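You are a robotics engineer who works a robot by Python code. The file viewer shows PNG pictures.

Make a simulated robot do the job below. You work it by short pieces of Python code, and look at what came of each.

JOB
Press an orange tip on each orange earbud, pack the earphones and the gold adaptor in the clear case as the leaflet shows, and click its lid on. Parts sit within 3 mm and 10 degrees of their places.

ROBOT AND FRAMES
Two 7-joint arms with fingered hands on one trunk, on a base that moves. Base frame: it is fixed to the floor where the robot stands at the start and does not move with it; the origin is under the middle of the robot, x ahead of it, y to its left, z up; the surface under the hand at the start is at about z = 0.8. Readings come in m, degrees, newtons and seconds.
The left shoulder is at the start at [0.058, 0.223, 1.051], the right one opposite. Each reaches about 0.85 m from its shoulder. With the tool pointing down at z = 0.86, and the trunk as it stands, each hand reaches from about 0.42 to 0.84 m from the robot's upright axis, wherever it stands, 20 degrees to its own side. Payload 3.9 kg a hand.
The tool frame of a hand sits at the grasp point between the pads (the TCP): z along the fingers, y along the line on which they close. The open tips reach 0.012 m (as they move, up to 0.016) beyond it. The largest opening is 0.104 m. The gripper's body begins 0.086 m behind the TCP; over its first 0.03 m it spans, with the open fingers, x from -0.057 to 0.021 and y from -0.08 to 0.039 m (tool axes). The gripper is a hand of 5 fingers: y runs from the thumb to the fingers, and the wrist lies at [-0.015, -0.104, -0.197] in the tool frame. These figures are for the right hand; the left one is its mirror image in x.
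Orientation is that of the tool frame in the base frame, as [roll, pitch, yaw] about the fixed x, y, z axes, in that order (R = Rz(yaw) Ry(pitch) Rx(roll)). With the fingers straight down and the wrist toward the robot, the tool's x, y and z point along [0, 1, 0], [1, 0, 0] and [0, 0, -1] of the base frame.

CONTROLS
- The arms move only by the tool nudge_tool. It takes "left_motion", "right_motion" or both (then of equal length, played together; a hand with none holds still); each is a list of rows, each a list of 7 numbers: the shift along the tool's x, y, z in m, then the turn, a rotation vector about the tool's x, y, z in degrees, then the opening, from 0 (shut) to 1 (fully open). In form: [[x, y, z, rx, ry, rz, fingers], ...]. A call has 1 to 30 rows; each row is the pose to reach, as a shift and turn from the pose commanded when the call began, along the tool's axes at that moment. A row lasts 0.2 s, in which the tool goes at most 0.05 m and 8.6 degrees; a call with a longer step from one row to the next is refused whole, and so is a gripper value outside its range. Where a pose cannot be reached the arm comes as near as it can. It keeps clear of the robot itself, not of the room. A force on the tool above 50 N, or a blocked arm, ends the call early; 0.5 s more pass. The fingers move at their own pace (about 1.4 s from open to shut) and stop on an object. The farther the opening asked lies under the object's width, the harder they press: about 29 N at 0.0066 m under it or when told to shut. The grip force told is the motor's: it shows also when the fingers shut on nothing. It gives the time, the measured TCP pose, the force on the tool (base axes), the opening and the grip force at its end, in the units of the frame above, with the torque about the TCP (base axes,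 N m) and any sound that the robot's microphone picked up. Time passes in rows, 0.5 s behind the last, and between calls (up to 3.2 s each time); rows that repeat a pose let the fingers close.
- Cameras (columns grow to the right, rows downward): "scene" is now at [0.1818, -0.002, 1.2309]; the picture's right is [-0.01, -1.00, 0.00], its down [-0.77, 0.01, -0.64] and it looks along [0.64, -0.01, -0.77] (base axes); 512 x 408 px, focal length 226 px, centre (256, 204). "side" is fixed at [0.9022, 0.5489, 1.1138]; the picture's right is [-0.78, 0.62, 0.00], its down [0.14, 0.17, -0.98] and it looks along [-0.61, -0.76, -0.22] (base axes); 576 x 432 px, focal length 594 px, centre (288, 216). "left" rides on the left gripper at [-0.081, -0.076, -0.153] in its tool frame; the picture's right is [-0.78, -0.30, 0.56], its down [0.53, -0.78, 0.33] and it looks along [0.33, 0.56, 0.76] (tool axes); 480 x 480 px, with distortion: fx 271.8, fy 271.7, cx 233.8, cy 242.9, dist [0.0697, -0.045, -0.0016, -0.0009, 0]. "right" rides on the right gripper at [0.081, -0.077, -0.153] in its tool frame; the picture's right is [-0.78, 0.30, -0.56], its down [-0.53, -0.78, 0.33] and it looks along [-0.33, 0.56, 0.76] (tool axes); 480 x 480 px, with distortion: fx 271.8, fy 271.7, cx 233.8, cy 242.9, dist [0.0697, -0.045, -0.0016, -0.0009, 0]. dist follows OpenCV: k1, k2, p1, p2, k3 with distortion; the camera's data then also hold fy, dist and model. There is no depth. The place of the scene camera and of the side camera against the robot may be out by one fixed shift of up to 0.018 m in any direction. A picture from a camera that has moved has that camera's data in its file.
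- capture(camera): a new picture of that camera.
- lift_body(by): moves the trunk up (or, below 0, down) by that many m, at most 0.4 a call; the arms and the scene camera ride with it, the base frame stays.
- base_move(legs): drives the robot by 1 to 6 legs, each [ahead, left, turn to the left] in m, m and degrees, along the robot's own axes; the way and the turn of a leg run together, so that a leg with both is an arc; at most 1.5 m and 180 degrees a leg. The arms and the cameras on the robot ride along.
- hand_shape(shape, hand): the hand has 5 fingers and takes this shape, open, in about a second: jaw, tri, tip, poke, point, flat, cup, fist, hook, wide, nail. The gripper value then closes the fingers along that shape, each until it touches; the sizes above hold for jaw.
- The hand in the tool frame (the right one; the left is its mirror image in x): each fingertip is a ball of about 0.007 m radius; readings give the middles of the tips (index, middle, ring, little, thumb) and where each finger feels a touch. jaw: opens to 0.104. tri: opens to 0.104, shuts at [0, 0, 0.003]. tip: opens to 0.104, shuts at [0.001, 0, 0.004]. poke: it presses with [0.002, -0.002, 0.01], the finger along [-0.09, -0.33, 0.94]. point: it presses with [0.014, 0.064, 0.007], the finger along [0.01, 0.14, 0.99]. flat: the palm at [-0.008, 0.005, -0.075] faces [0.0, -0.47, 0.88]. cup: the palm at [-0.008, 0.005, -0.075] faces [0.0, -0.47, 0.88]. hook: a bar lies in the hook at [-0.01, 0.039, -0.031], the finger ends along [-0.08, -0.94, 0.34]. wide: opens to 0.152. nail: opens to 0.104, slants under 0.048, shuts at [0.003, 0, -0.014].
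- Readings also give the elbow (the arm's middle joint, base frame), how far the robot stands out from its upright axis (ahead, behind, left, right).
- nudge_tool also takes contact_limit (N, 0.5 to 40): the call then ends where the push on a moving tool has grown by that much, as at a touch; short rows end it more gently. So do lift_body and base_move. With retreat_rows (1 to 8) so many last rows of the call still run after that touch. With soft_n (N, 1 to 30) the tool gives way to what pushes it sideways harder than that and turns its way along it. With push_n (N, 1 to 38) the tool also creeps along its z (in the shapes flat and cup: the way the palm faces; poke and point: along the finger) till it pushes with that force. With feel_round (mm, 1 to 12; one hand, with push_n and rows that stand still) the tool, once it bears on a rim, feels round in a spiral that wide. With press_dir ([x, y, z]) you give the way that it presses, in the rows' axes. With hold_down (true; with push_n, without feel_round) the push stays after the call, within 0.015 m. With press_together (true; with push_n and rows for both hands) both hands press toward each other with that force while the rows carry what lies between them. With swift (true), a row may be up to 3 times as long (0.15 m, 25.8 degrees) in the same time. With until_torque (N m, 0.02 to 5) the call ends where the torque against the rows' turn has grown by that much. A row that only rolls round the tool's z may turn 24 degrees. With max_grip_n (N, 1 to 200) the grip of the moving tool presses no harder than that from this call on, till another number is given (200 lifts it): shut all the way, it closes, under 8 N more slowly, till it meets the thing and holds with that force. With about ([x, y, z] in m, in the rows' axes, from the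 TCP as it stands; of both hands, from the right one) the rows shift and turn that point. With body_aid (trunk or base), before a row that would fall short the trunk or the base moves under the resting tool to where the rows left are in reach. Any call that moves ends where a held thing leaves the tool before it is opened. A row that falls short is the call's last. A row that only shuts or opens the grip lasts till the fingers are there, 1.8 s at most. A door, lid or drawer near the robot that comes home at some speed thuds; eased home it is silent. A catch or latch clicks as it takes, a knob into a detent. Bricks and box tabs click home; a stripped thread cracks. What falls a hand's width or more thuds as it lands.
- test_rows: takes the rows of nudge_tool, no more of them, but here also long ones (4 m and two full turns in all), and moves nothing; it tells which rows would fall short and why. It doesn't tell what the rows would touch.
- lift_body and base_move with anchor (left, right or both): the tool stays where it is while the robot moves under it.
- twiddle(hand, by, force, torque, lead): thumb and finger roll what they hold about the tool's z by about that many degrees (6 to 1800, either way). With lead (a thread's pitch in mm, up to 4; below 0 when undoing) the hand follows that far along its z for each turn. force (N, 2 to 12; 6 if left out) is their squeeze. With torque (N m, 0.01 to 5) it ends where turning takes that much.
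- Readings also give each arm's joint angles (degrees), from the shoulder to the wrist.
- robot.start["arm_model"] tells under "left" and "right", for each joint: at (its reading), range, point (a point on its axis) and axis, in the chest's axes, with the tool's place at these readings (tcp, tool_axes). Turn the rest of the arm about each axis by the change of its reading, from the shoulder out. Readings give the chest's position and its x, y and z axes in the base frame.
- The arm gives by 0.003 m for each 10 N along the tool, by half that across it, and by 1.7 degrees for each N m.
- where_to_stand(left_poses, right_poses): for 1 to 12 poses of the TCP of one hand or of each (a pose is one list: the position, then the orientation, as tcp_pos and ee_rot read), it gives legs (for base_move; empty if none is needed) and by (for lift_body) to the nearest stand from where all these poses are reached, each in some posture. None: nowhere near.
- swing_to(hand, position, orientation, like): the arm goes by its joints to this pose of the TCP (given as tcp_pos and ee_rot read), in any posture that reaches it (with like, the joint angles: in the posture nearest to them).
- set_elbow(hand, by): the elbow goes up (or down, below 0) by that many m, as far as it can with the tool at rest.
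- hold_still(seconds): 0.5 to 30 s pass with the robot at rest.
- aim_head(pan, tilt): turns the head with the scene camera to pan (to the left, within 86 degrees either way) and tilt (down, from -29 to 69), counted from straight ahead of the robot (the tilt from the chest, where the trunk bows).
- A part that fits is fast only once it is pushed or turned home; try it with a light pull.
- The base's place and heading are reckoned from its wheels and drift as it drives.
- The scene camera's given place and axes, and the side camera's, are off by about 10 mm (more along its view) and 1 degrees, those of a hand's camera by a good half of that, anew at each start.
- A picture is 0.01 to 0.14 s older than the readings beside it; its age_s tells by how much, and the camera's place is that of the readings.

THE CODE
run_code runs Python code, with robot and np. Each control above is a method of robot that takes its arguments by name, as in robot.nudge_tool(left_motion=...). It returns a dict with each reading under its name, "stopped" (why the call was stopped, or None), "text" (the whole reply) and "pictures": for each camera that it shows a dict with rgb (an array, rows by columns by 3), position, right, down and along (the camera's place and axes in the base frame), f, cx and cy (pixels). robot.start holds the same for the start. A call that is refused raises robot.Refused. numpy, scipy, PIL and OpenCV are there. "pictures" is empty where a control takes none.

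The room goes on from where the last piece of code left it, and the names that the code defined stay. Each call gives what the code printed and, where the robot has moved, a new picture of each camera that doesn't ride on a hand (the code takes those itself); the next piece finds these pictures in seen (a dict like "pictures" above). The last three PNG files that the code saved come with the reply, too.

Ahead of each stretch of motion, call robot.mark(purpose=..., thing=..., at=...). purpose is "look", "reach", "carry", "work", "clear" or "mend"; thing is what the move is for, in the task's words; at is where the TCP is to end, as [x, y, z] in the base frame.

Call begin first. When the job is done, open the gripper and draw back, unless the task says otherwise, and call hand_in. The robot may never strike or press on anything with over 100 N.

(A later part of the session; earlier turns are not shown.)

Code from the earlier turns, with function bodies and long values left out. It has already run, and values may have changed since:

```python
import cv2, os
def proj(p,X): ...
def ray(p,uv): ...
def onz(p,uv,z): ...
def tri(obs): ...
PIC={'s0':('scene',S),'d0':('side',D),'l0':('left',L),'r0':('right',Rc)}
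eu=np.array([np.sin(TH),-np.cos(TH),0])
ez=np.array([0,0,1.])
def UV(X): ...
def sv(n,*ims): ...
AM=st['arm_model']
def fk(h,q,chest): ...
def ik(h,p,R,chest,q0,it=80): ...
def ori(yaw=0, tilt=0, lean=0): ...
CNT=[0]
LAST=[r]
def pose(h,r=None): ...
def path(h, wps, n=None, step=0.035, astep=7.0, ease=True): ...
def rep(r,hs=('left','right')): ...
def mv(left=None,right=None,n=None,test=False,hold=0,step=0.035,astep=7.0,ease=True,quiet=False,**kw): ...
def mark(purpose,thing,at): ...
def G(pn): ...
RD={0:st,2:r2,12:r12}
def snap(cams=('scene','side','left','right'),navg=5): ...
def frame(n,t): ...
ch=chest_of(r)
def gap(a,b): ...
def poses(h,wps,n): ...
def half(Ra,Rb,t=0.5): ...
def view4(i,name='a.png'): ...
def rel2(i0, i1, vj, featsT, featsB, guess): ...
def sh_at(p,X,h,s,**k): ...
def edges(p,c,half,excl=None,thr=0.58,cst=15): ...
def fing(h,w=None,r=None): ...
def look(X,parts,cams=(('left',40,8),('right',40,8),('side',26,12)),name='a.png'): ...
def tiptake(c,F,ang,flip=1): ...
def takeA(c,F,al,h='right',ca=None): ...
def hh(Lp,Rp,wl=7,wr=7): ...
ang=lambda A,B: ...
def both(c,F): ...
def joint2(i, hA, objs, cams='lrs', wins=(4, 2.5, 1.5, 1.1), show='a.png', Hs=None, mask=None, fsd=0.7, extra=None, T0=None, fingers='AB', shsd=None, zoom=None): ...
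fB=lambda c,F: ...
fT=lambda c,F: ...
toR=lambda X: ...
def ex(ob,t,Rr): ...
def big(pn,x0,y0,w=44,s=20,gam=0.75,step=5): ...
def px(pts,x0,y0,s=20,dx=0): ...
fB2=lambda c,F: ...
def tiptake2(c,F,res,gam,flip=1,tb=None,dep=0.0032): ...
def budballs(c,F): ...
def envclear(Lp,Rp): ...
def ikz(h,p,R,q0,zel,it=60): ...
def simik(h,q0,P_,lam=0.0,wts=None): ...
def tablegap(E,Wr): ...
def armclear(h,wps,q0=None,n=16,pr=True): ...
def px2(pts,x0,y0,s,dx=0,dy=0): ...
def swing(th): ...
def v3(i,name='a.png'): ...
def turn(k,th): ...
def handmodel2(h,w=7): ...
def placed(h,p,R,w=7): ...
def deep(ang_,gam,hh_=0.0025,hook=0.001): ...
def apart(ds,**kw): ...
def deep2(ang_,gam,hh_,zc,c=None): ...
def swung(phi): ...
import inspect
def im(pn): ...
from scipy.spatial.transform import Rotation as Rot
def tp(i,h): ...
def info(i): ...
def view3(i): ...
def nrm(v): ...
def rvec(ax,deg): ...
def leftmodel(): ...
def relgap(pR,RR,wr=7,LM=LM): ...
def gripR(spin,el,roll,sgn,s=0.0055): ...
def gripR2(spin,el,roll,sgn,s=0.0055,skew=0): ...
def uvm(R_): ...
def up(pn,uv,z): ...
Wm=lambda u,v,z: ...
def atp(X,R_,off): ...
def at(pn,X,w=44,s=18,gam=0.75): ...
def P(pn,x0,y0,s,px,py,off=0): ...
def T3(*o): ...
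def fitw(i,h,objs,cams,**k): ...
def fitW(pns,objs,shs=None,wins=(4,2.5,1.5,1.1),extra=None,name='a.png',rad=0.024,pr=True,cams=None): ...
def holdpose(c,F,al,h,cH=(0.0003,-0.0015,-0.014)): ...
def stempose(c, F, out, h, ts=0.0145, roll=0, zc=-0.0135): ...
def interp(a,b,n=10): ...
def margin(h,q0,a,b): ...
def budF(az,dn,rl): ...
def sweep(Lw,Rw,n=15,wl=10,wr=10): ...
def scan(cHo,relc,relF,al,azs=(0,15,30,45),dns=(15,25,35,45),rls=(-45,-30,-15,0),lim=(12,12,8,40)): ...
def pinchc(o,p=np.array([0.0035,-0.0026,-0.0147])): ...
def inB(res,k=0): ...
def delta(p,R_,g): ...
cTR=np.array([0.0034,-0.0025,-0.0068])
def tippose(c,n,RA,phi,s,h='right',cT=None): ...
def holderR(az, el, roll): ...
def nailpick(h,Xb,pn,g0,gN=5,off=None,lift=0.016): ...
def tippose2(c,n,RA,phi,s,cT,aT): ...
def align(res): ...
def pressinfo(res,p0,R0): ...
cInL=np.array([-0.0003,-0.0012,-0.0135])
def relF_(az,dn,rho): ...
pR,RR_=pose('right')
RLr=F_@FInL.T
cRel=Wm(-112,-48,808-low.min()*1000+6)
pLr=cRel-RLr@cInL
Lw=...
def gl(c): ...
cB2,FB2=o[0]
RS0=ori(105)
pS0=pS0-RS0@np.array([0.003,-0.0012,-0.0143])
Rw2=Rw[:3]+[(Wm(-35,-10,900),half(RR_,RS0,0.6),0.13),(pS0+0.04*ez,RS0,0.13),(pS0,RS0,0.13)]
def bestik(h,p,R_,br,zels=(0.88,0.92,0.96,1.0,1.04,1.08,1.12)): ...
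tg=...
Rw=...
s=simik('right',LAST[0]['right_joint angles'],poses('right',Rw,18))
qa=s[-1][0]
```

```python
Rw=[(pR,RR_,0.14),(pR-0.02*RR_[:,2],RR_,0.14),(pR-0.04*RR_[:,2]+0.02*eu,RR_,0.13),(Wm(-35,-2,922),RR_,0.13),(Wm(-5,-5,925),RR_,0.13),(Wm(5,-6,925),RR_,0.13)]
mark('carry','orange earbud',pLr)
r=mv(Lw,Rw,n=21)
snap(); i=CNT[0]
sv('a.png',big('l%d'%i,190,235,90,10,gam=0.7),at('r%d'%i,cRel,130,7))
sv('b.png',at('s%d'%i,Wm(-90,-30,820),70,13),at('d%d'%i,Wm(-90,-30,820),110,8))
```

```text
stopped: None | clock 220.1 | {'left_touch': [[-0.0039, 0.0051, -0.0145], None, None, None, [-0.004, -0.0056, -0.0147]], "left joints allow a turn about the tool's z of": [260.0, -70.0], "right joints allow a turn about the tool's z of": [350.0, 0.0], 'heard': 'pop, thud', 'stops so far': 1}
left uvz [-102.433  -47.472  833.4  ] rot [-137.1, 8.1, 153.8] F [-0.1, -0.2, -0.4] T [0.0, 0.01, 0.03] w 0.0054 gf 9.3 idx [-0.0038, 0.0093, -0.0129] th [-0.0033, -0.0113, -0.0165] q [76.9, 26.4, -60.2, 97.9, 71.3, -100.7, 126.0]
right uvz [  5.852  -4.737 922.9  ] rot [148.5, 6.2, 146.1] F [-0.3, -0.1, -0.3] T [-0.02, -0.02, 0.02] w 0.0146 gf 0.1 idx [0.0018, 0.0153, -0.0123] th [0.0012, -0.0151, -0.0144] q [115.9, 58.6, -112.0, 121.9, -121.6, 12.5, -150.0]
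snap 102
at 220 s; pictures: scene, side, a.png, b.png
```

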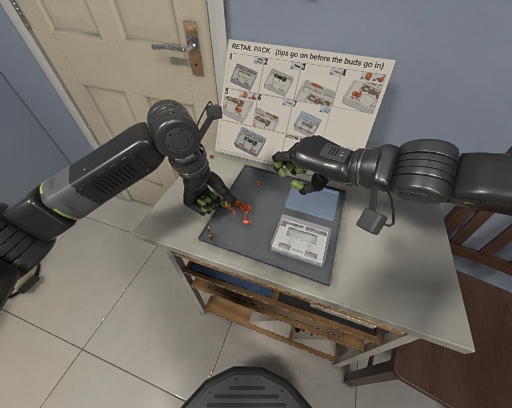

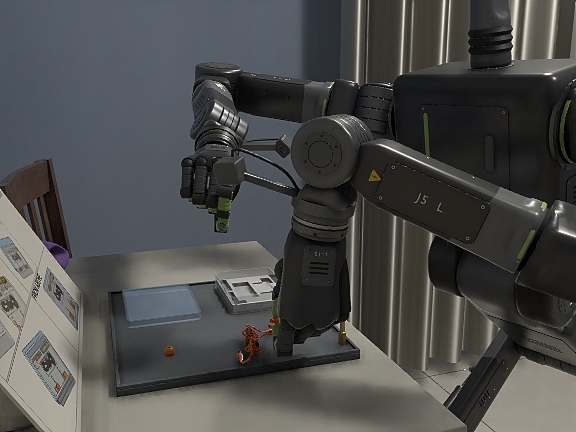

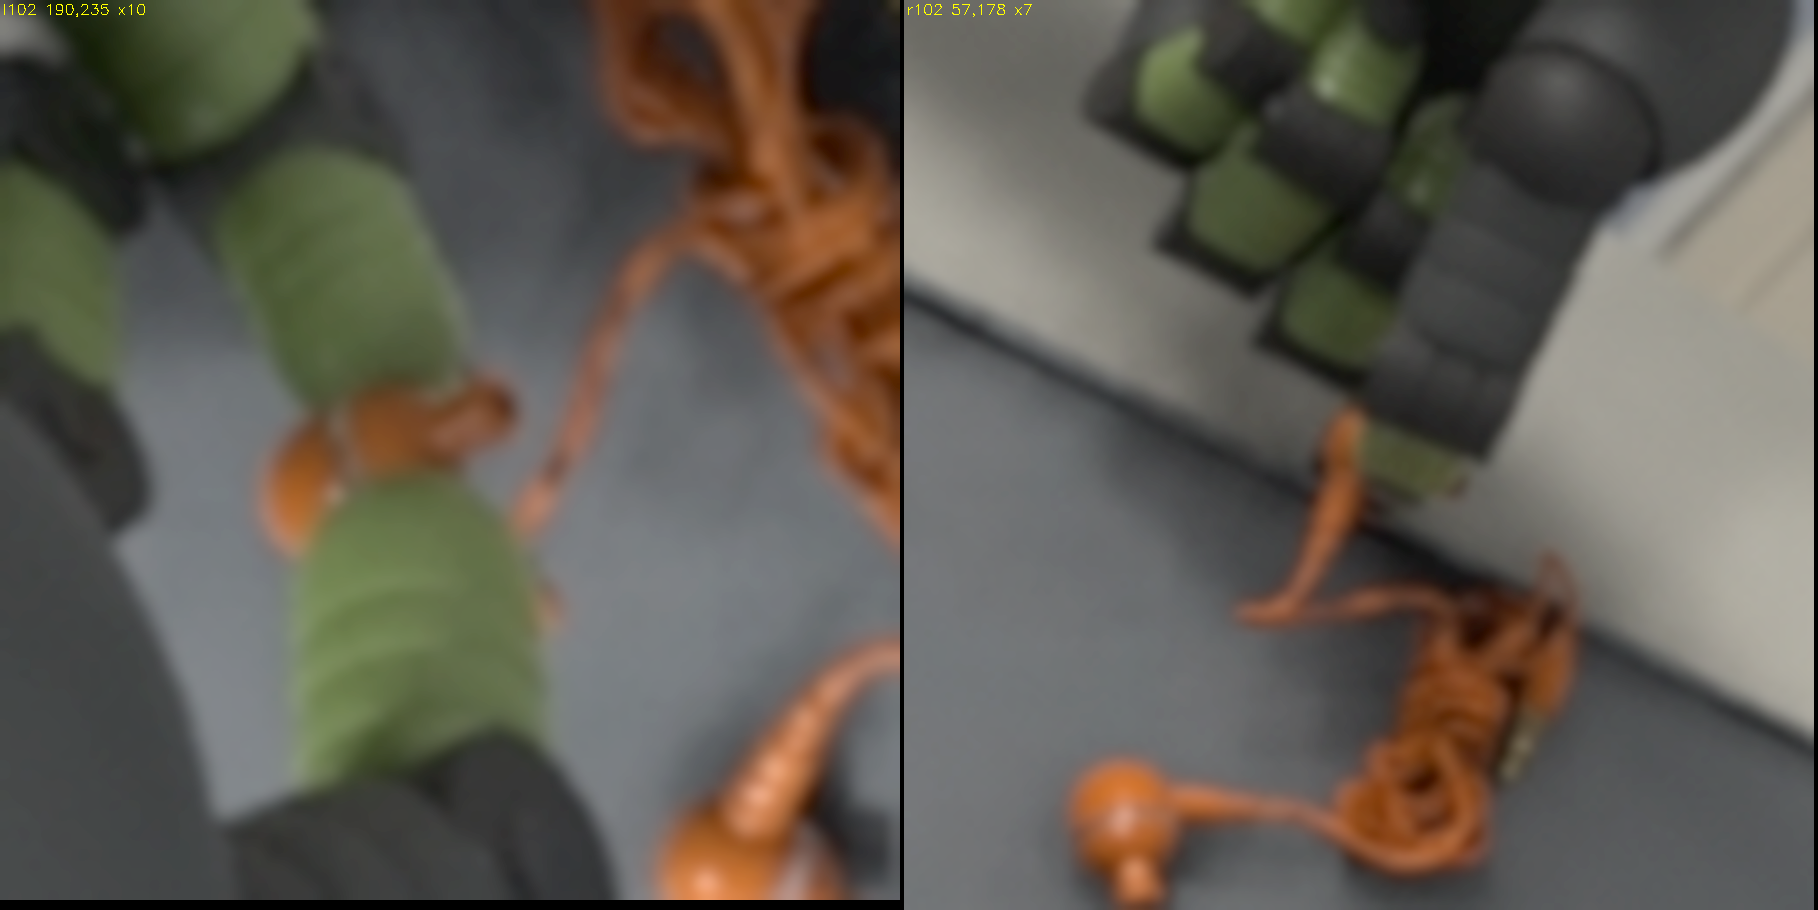

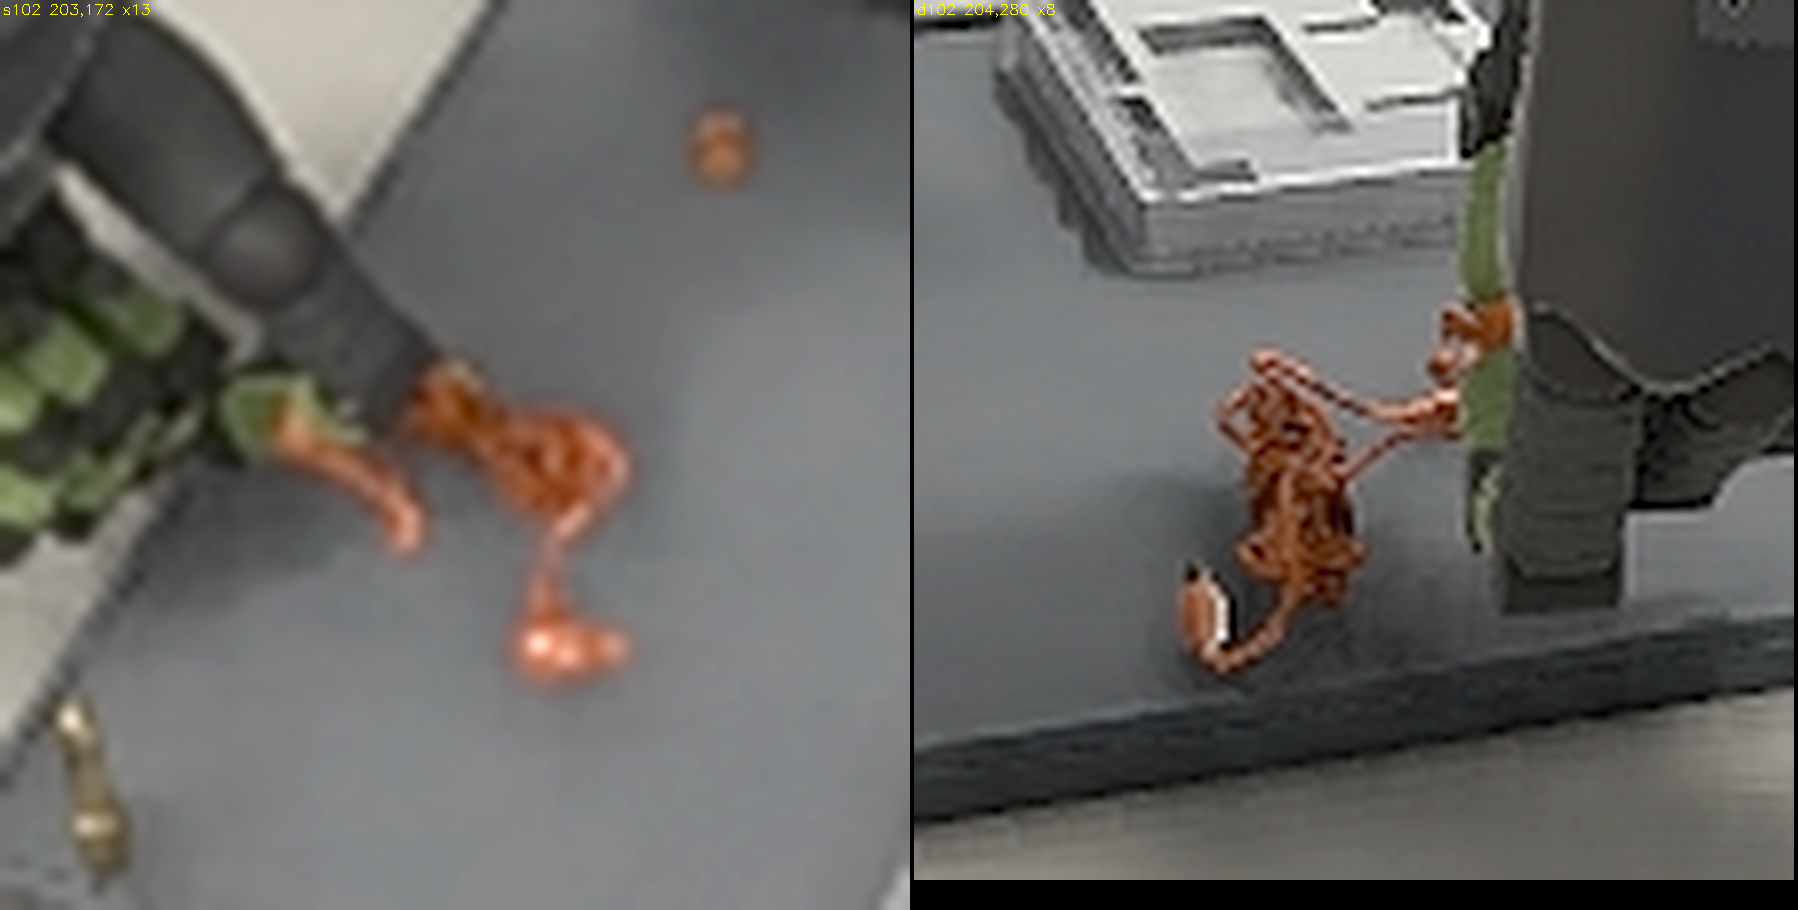

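```python
Xt=onz(G('s102'),(212,157),0.804); print(UV(Xt)*1000)
for k in 'lrd': print(k,proj(G(k+'102'),Xt))
sv('a.png',big('s102',192,137,40,22,gam=0.8),cv2.resize(im('d102'),None,fx=1.7,fy=1.7,interpolation=cv2.INTER_CUBIC))
sv('b.png',cv2.resize(im('l102'),None,fx=2,fy=2,interpolation=cv2.INTER_CUBIC),cv2.resize(im('r102'),None,fx=2,fy=2,interpolation=cv2.INTER_CUBIC))
L0=LAST[0]; LAST[0]=RD[101]
print(np.array(path('left',Lw,21))[:5].round(4)); print(np.array(path('right',Rw,21))[:5].round(4))
LAST[0]=L0
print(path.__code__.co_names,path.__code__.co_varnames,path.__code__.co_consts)
print([l for l in L0['text'].split('\n') if 'heard' in l])
```

```text
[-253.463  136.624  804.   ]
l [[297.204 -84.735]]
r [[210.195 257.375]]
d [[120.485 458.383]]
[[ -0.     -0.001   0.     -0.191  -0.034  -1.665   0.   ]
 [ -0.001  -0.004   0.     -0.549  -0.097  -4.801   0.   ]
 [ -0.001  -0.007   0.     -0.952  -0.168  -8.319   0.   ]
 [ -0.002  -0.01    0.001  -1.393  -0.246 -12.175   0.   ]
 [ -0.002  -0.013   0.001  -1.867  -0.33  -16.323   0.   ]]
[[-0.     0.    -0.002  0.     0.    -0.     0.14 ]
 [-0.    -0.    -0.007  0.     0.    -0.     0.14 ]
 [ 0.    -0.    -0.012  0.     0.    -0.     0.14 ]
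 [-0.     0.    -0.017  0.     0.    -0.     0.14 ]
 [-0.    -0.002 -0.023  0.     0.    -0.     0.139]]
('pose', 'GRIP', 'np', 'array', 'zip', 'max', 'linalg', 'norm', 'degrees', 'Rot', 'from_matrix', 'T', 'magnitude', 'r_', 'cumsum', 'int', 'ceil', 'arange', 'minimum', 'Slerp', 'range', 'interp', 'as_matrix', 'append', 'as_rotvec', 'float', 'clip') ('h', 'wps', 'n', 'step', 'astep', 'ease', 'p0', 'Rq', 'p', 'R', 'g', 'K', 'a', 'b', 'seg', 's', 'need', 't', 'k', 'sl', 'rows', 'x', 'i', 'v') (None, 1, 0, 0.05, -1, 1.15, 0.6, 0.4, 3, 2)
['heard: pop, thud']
at 220 s; pictures: a.png, b.png
```

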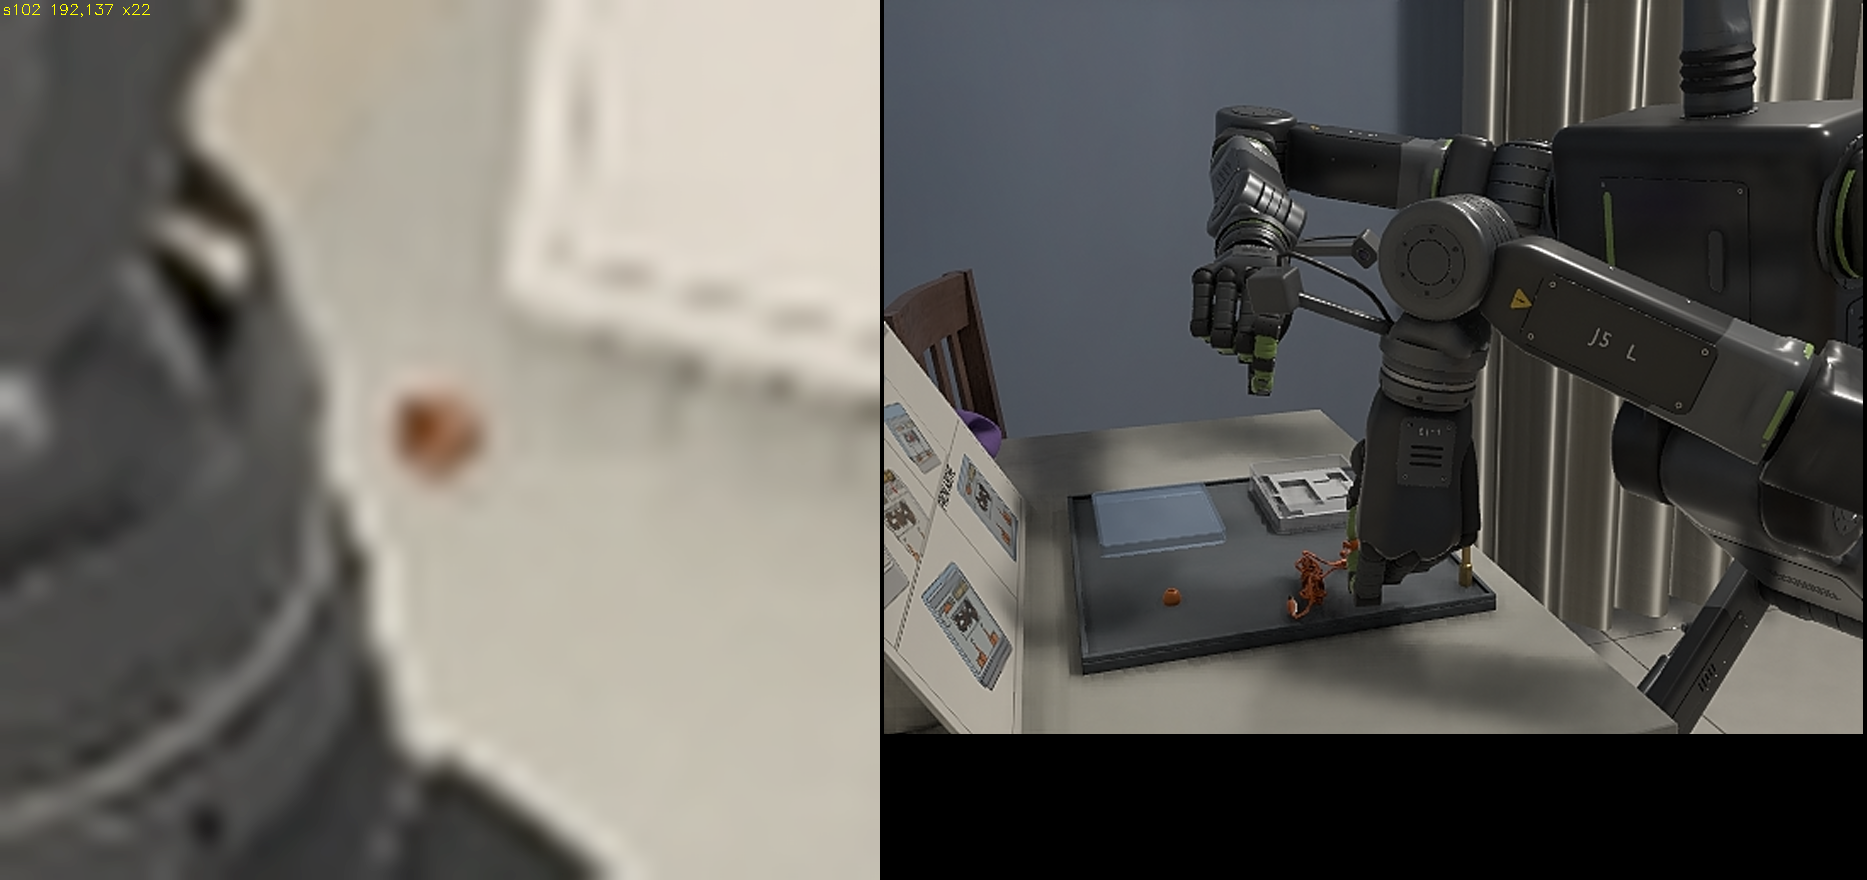

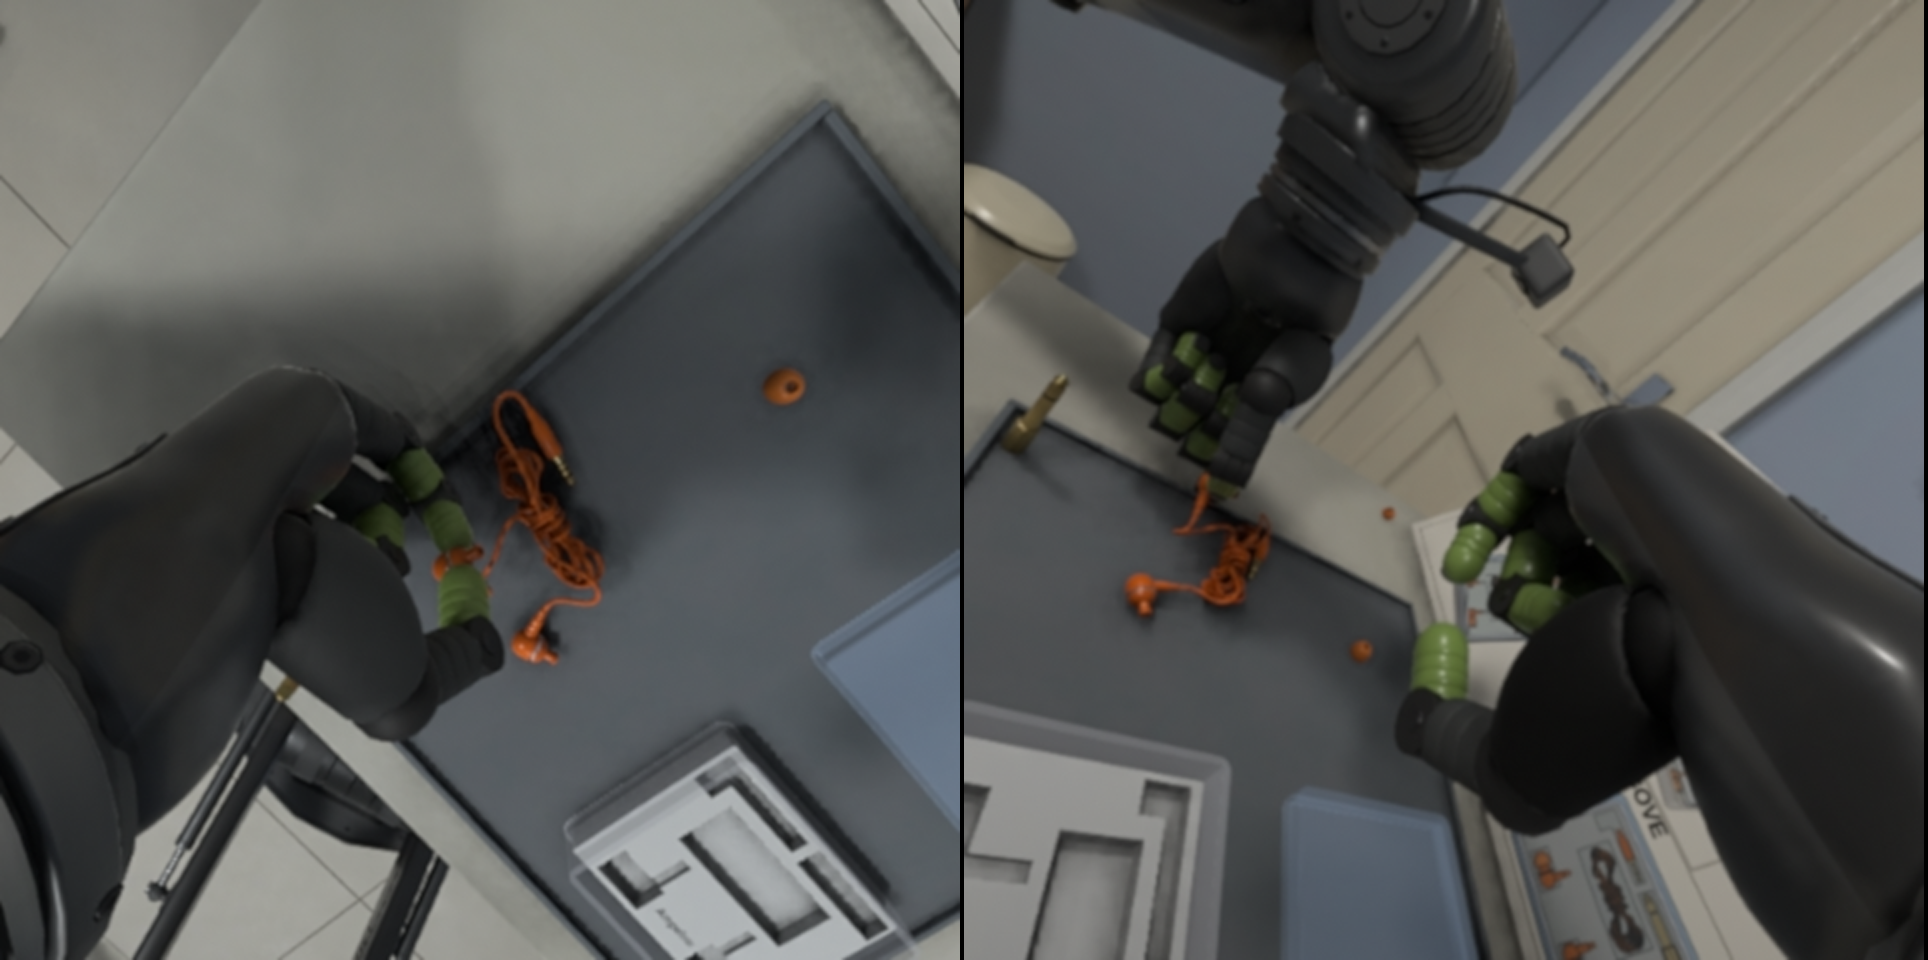

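```python
g=G('s102')
BL=onz(g,(215.5,151.5),0.8); print('BL',UV(BL))
# top-left corner: same u as the bottom-left one
d_=ray(g,(228.5,40.5)); d_=np.squeeze(d_); o_=np.array(g['position'])
k=(BL-o_)@eu/(d_@eu); print('TL',UV(o_+k*d_))
Xt=tri([(G('s102'),(211.5,156.3)),(G('r102'),(212,256.5))]); print(UV(Xt[0])*1000,Xt[1])
cT2=Wm(-79.3,74.1,808.1)
o=fitW(['l102','r102','d102'],[(fT,cT2,frame(ez,eu),2,1)],rad=0.014,name=None); cT2=o[0][0]
RHp=holderR(-8,48,0); cP=Wm(-105,-12,872); pHp=cP-RHp@cInL
qa=np.array(LAST[0]['right_joint angles'])
for yaw in (45,65,85):
    Rpk=ori(yaw); ppk=cT2-Rpk@cTR
    print(yaw,hh((pHp,RHp),(ppk,Rpk),7,14)[0],hh((pHp,RHp),(ppk+0.04*ez,Rpk),7,14)[0],envclear((pHp,RHp),(ppk+0.02*ez,Rpk)),bestik('right',ppk,Rpk,-1))
Rpk=ori(65); ppk=cT2-Rpk@cTR
pe=Wm(-40,25,885); b=bestik('right',pe,Rpk,-1); print(b); qb=np.array(b[3])
for f in np.linspace(0,1,11):
    p,R_,_,_=fk('right',qa+(qb-qa)*f,ch)
    Mr=np.vstack(list(placed('right',p,R_,13).values())); U=UV(Mr[:,:3])
    print('  ',round(f,1),(UV(p)*1000).round(),'zmin',round(1000*(Mr[:,2]-Mr[:,3]).min()),'vmax',round(1000*(U[:,1]+Mr[:,3]).max()),hh(pose('left'),(p,R_),10,13)[0])
```

```text
BL [-0.259  0.17   0.8  ]
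TL [-0.259  0.316  1.062]
[-255.487  138.502  805.845] [array([ 0.1, -0.3]), array([-0.5, -0. ])]
  fit [-78.9  73.9 809.8] [[0.0, -0.0, 1.0], [1.0, 0.0, -0.0]]
  shifts [ 0.  -0.2 -0.5  0.1  0.2 -1.6]
45 (np.float64(24.9), 'Lindex-Rpalm') (np.float64(39.8), 'Lindex-Rthumb') 22 (48, 1.04, 150, [98.0, 25.0, -97.0, 86.0, 62.0, -55.0, 47.0])
65 (np.float64(21.7), 'Lindex-Rpalm') (np.float64(37.3), 'Lindex-Rpalm') 22 (49, 1.04, 150, [98.0, 26.0, -96.0, 81.0, 81.0, -46.0, 15.0])
85 (np.float64(13.4), 'Lindex-Rpalm') (np.float64(24.1), 'Lindex-Rindex') 22 (47, 1.04, 150, [98.0, 24.0, -97.0, 72.0, 104.0, -47.0, -23.0])
(44, 1.08, 218, [106.0, 36.0, -92.0, 100.0, 81.0, -56.0, 24.0])
   0.0 [  4.  -8. 925.] zmin 911 vmax 41 (np.float64(93.5), 'Lthumb-Rindex')
   0.1 [-28. -40. 963.] zmin 949 vmax 42 (np.float64(75.0), 'Lcam-Rindex')
   0.2 [ -54.  -45. 1019.] zmin 988 vmax 46 (np.float64(61.4), 'Lcam-Rindex')
   0.3 [ -68.  -19. 1074.] zmin 999 vmax 58 (np.float64(58.8), 'Lcam-Rcurl')
   0.4 [ -69.   31. 1110.] zmin 1006 vmax 83 (np.float64(57.0), 'Lcam-Rcurl')
   0.5 [ -60.   89. 1113.] zmin 1016 vmax 111 (np.float64(59.1), 'Lcam-Rcurl')
   0.6 [ -47.  136. 1083.] zmin 989 vmax 137 (np.float64(69.4), 'Lcam-Rcurl')
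   0.7 [ -35.  157. 1029.] zmin 951 vmax 158 (np.float64(73.3), 'Lcam-Rpalm')
   0.8 [-29. 143. 968.] zmin 949 vmax 142 (np.float64(70.3), 'Lcam-Rpalm')
   0.9 [-31.  95. 917.] zmin 918 vmax 124 (np.float64(58.4), 'Lcam-Rpalm')
   1.0 [-38.  25. 891.] zmin 898 vmax 89 (np.float64(50.4), 'Lcam-Rpalm')
at 220 s; pictures: none, as the robot has not moved
```

```python
mark('reach','orange tip',ppk)
eul=Rot.from_matrix(Rpk).as_euler('xyz',degrees=True)
r=robot.swing_to(hand='right',position=[float(x) for x in pe],orientation=[float(x) for x in eul],like=[102.,36.,-90.,100.,81.,-56.,24.])
LAST[0]=r; rep(r,['right'])
pR,RR_=pose('right'); pL,RL_=pose('left')
Lw=[(pL+0.015*ez,half(RL_,RHp,0.2),0),(pHp,RHp,0)]
Rw=[(Wm(-58,62,870),Rpk,0.15),(ppk+0.026*ez,Rpk,0.15)]
armclear('right',Rw); armclear('left',Lw); sweep(Lw,Rw,n=16,wl=7,wr=15)
```

```text
stopped: None | clock 225.2 | {'left_touch': [[-0.004, 0.0039, -0.0144], None, None, None, [-0.0038, -0.0069, -0.0149]], 'stops so far': 1}
right uvz [-40.287  24.009 884.4  ] rot [179.9, 0.0, 134.2] F [-0.1, -0.1, -0.7] T [-0.02, 0.02, 0.01] w 0.0146 gf 0.0 idx [0.0018, 0.0153, -0.0123] th [0.0012, -0.0151, -0.0144] q [101.3, 35.5, -87.0, 100.2, 77.8, -59.2, 24.1]
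right forearm-table min 169 (row 15) end 169 | margin min 44 end 49 | elbow z end 1.032 [ 96.  27. -88.  82.  79. -53.  13.]
left forearm-table min 97 (row 15) end 97 | margin min 16 end 51 | elbow z end 0.898 [ 64.  33. -49.  92.  90. -58.  28.]
hands [53, 57, 64, 73, 80, 79, 74, 72, 64, 56, 49, 45, 42, 38, 35, 30] Lindex-Rpalm
env [10, 14, 18, 21, 21, 22, 24, 25, 26, 28, 30, np.float64(30.24433779665145), np.float64(28.32069104945839), np.float64(26.57571118280955), np.float64(25.045131572813823), np.float64(23.76468559558001)]
at 225 s; pictures: scene, side
```

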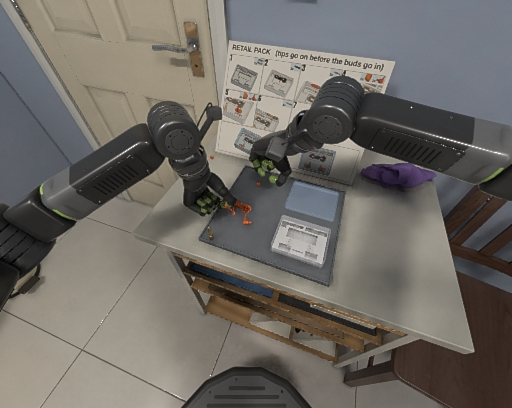

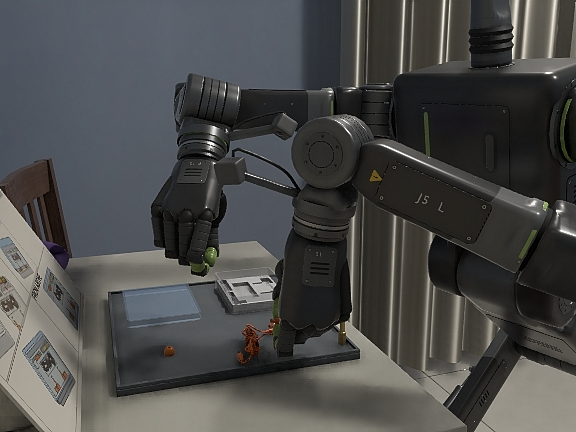

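```python
r=mv(Lw,Rw,n=15)
snap(); i=CNT[0]
o=fitW(['r%d'%i,'d%d'%i],[(fT,Wm(-79,74,808.1),frame(ez,eu),2,1)],shs=[0.1,3],rad=0.014,extra=lambda o:(o[0][0][2]-0.8085)*1000/0.4)
sv('b.png',big('l%d'%i,185,245,80,11,gam=0.7),big('r%d'%i,130,215,140,6.3,gam=0.7))
```

```text
stopped: None | clock 229.3 | {'left_touch': [[-0.0042, 0.0033, -0.0139], None, None, None, [-0.0049, -0.0068, -0.0148]], "left joints allow a turn about the tool's z of": [100.0, -140.0], "right joints allow a turn about the tool's z of": [140.0, -70.0], 'stops so far': 1}
left uvz [-96.039 -11.489 863.8  ] rot [179.7, 48.3, 61.3] F [-0.2, 0.0, 1.2] T [0.02, -0.02, -0.02] w 0.0051 gf 9.2 idx [-0.0044, 0.0076, -0.013] th [-0.0039, -0.0122, -0.0151] q [63.7, 33.5, -48.7, 93.3, 89.4, -57.9, 28.5]
right uvz [-79.282  78.546 829.9  ] rot [-180.0, 0.1, 134.3] F [-0.2, 0.2, 0.8] T [0.03, -0.01, -0.02] w 0.0155 gf 0.0 idx [0.0033, 0.0158, -0.0134] th [0.0012, -0.0151, -0.0144] q [95.1, 26.7, -87.4, 82.1, 77.6, -53.9, 13.8]
snap 103
  fit [-78.9  75.3 808.5] [[0.0, 0.0, 1.0], [1.0, -0.0, -0.0]]
  shifts [-0.   0.  -1.1 -0.5]
at 229 s; pictures: scene, side, a.png, b.png
```

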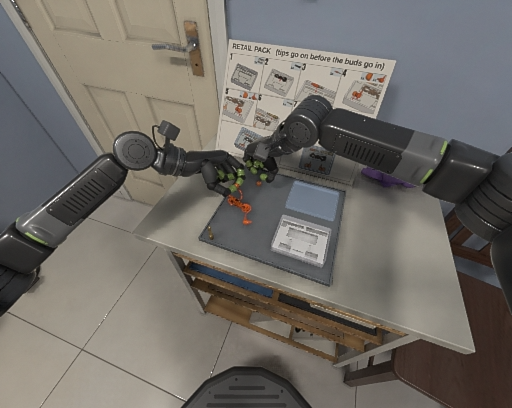

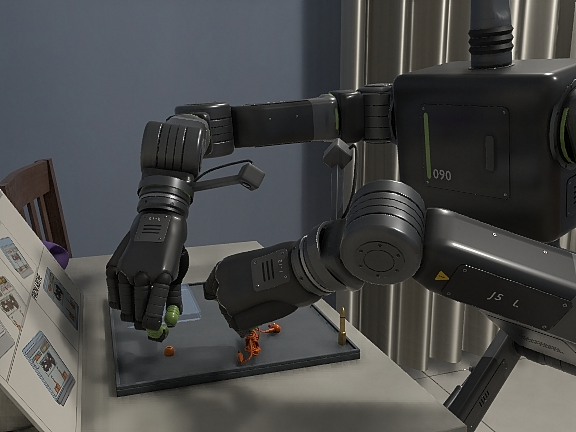

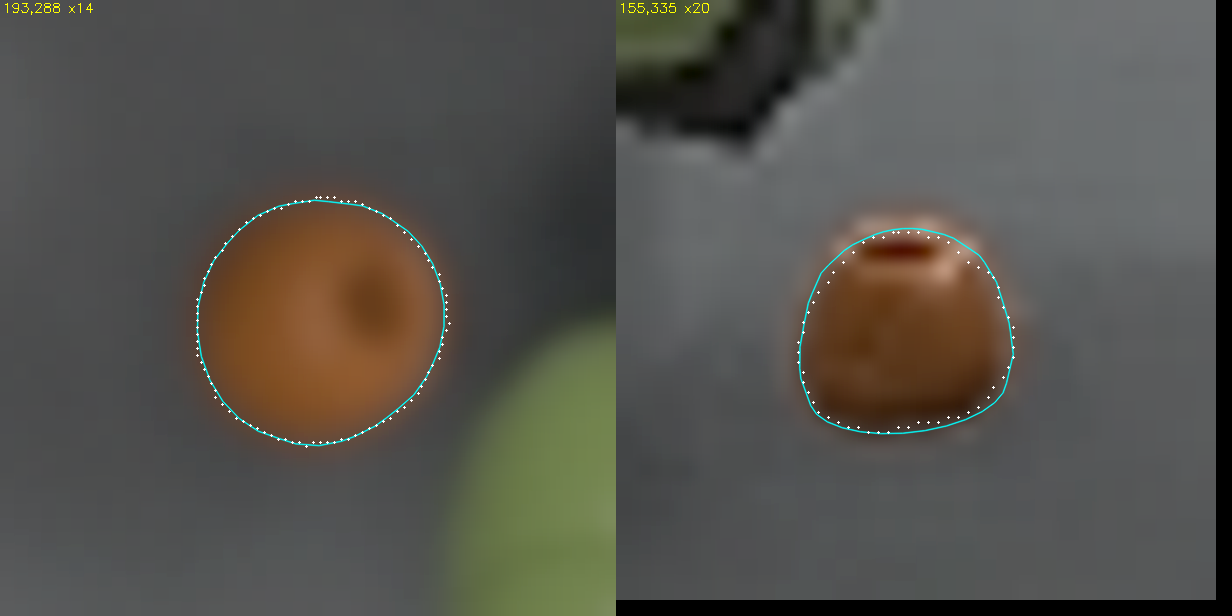

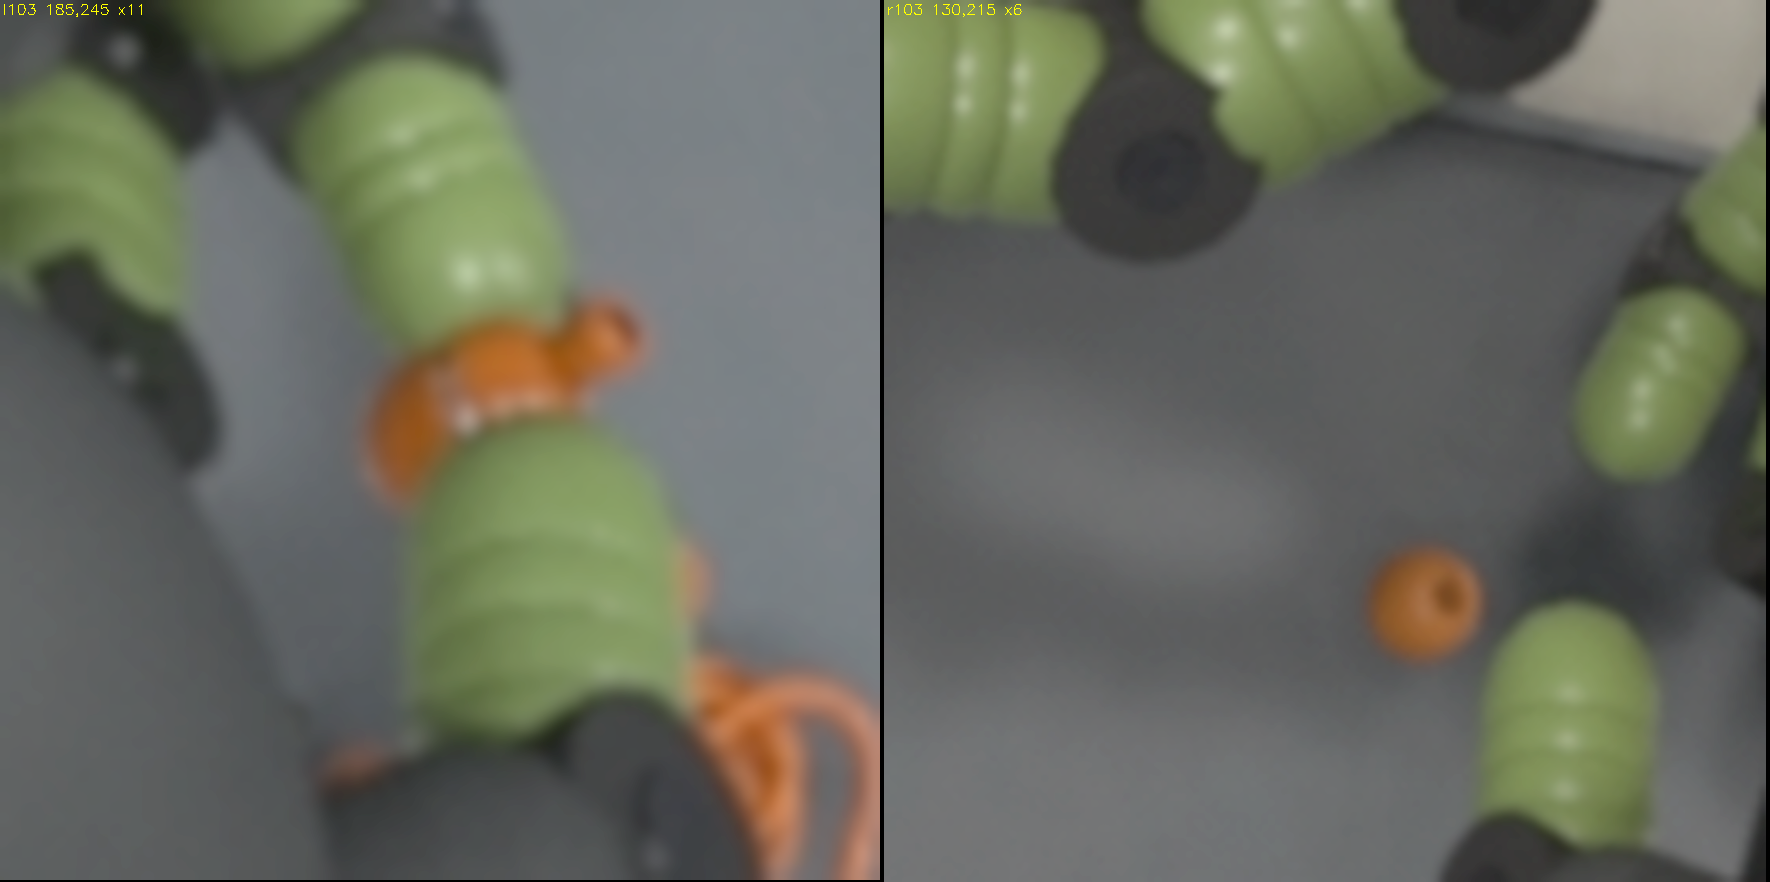

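```python
import inspect, time
sv('a.png',cv2.resize(PIC['s103'][1]['rgb'],None,fx=2,fy=2,interpolation=cv2.INTER_CUBIC),cv2.resize(PIC['d103'][1]['rgb'],None,fx=1.6,fy=1.6,interpolation=cv2.INTER_CUBIC))
sv('b.png',cv2.resize(PIC['l103'][1]['rgb'],None,fx=2,fy=2,interpolation=cv2.INTER_CUBIC),cv2.resize(PIC['r103'][1]['rgb'],None,fx=2,fy=2,interpolation=cv2.INTER_CUBIC))
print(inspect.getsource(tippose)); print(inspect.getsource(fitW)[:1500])
rep(LAST[0]); print(cTR)
```

```text
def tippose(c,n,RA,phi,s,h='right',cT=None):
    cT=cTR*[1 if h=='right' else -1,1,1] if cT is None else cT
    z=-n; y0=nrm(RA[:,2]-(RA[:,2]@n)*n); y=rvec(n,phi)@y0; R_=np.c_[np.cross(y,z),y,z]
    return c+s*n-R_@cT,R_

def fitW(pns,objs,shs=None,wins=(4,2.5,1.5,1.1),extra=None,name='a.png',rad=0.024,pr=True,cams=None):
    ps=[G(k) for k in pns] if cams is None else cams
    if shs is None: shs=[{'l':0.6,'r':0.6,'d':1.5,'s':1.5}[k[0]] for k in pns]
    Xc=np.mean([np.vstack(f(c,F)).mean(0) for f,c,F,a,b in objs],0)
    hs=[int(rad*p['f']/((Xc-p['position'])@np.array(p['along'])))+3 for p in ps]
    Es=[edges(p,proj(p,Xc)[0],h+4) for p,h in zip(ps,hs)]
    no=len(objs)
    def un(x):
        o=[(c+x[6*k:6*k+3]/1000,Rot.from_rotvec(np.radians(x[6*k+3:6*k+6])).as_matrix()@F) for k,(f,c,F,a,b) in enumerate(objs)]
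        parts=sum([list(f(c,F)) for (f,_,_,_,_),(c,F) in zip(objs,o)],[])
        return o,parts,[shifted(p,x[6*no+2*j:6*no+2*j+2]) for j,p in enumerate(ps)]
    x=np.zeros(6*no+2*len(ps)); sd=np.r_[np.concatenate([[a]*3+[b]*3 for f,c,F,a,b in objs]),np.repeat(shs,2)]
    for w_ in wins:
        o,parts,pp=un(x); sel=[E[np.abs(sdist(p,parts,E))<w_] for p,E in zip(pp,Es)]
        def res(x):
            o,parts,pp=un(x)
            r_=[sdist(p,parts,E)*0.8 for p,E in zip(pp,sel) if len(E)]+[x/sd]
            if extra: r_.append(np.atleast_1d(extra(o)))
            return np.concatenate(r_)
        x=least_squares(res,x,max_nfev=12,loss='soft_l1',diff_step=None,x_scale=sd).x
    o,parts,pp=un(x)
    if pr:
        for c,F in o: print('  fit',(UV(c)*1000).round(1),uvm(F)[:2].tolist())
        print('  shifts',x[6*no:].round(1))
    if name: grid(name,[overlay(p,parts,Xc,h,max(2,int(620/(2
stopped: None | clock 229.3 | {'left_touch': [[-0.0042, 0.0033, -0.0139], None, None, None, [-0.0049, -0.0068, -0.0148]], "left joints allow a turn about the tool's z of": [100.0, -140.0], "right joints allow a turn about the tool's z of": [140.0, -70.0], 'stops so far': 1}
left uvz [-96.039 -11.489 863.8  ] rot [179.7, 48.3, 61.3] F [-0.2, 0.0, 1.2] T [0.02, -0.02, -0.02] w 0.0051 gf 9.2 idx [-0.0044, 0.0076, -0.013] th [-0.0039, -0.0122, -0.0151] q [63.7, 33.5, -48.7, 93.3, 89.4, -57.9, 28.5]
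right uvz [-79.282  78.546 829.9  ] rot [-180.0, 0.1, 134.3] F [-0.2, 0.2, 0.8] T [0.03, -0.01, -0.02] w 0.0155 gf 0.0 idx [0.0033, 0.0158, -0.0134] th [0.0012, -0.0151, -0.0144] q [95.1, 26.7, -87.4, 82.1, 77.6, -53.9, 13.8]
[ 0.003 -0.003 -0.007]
at 229 s; pictures: a.png, b.png
```

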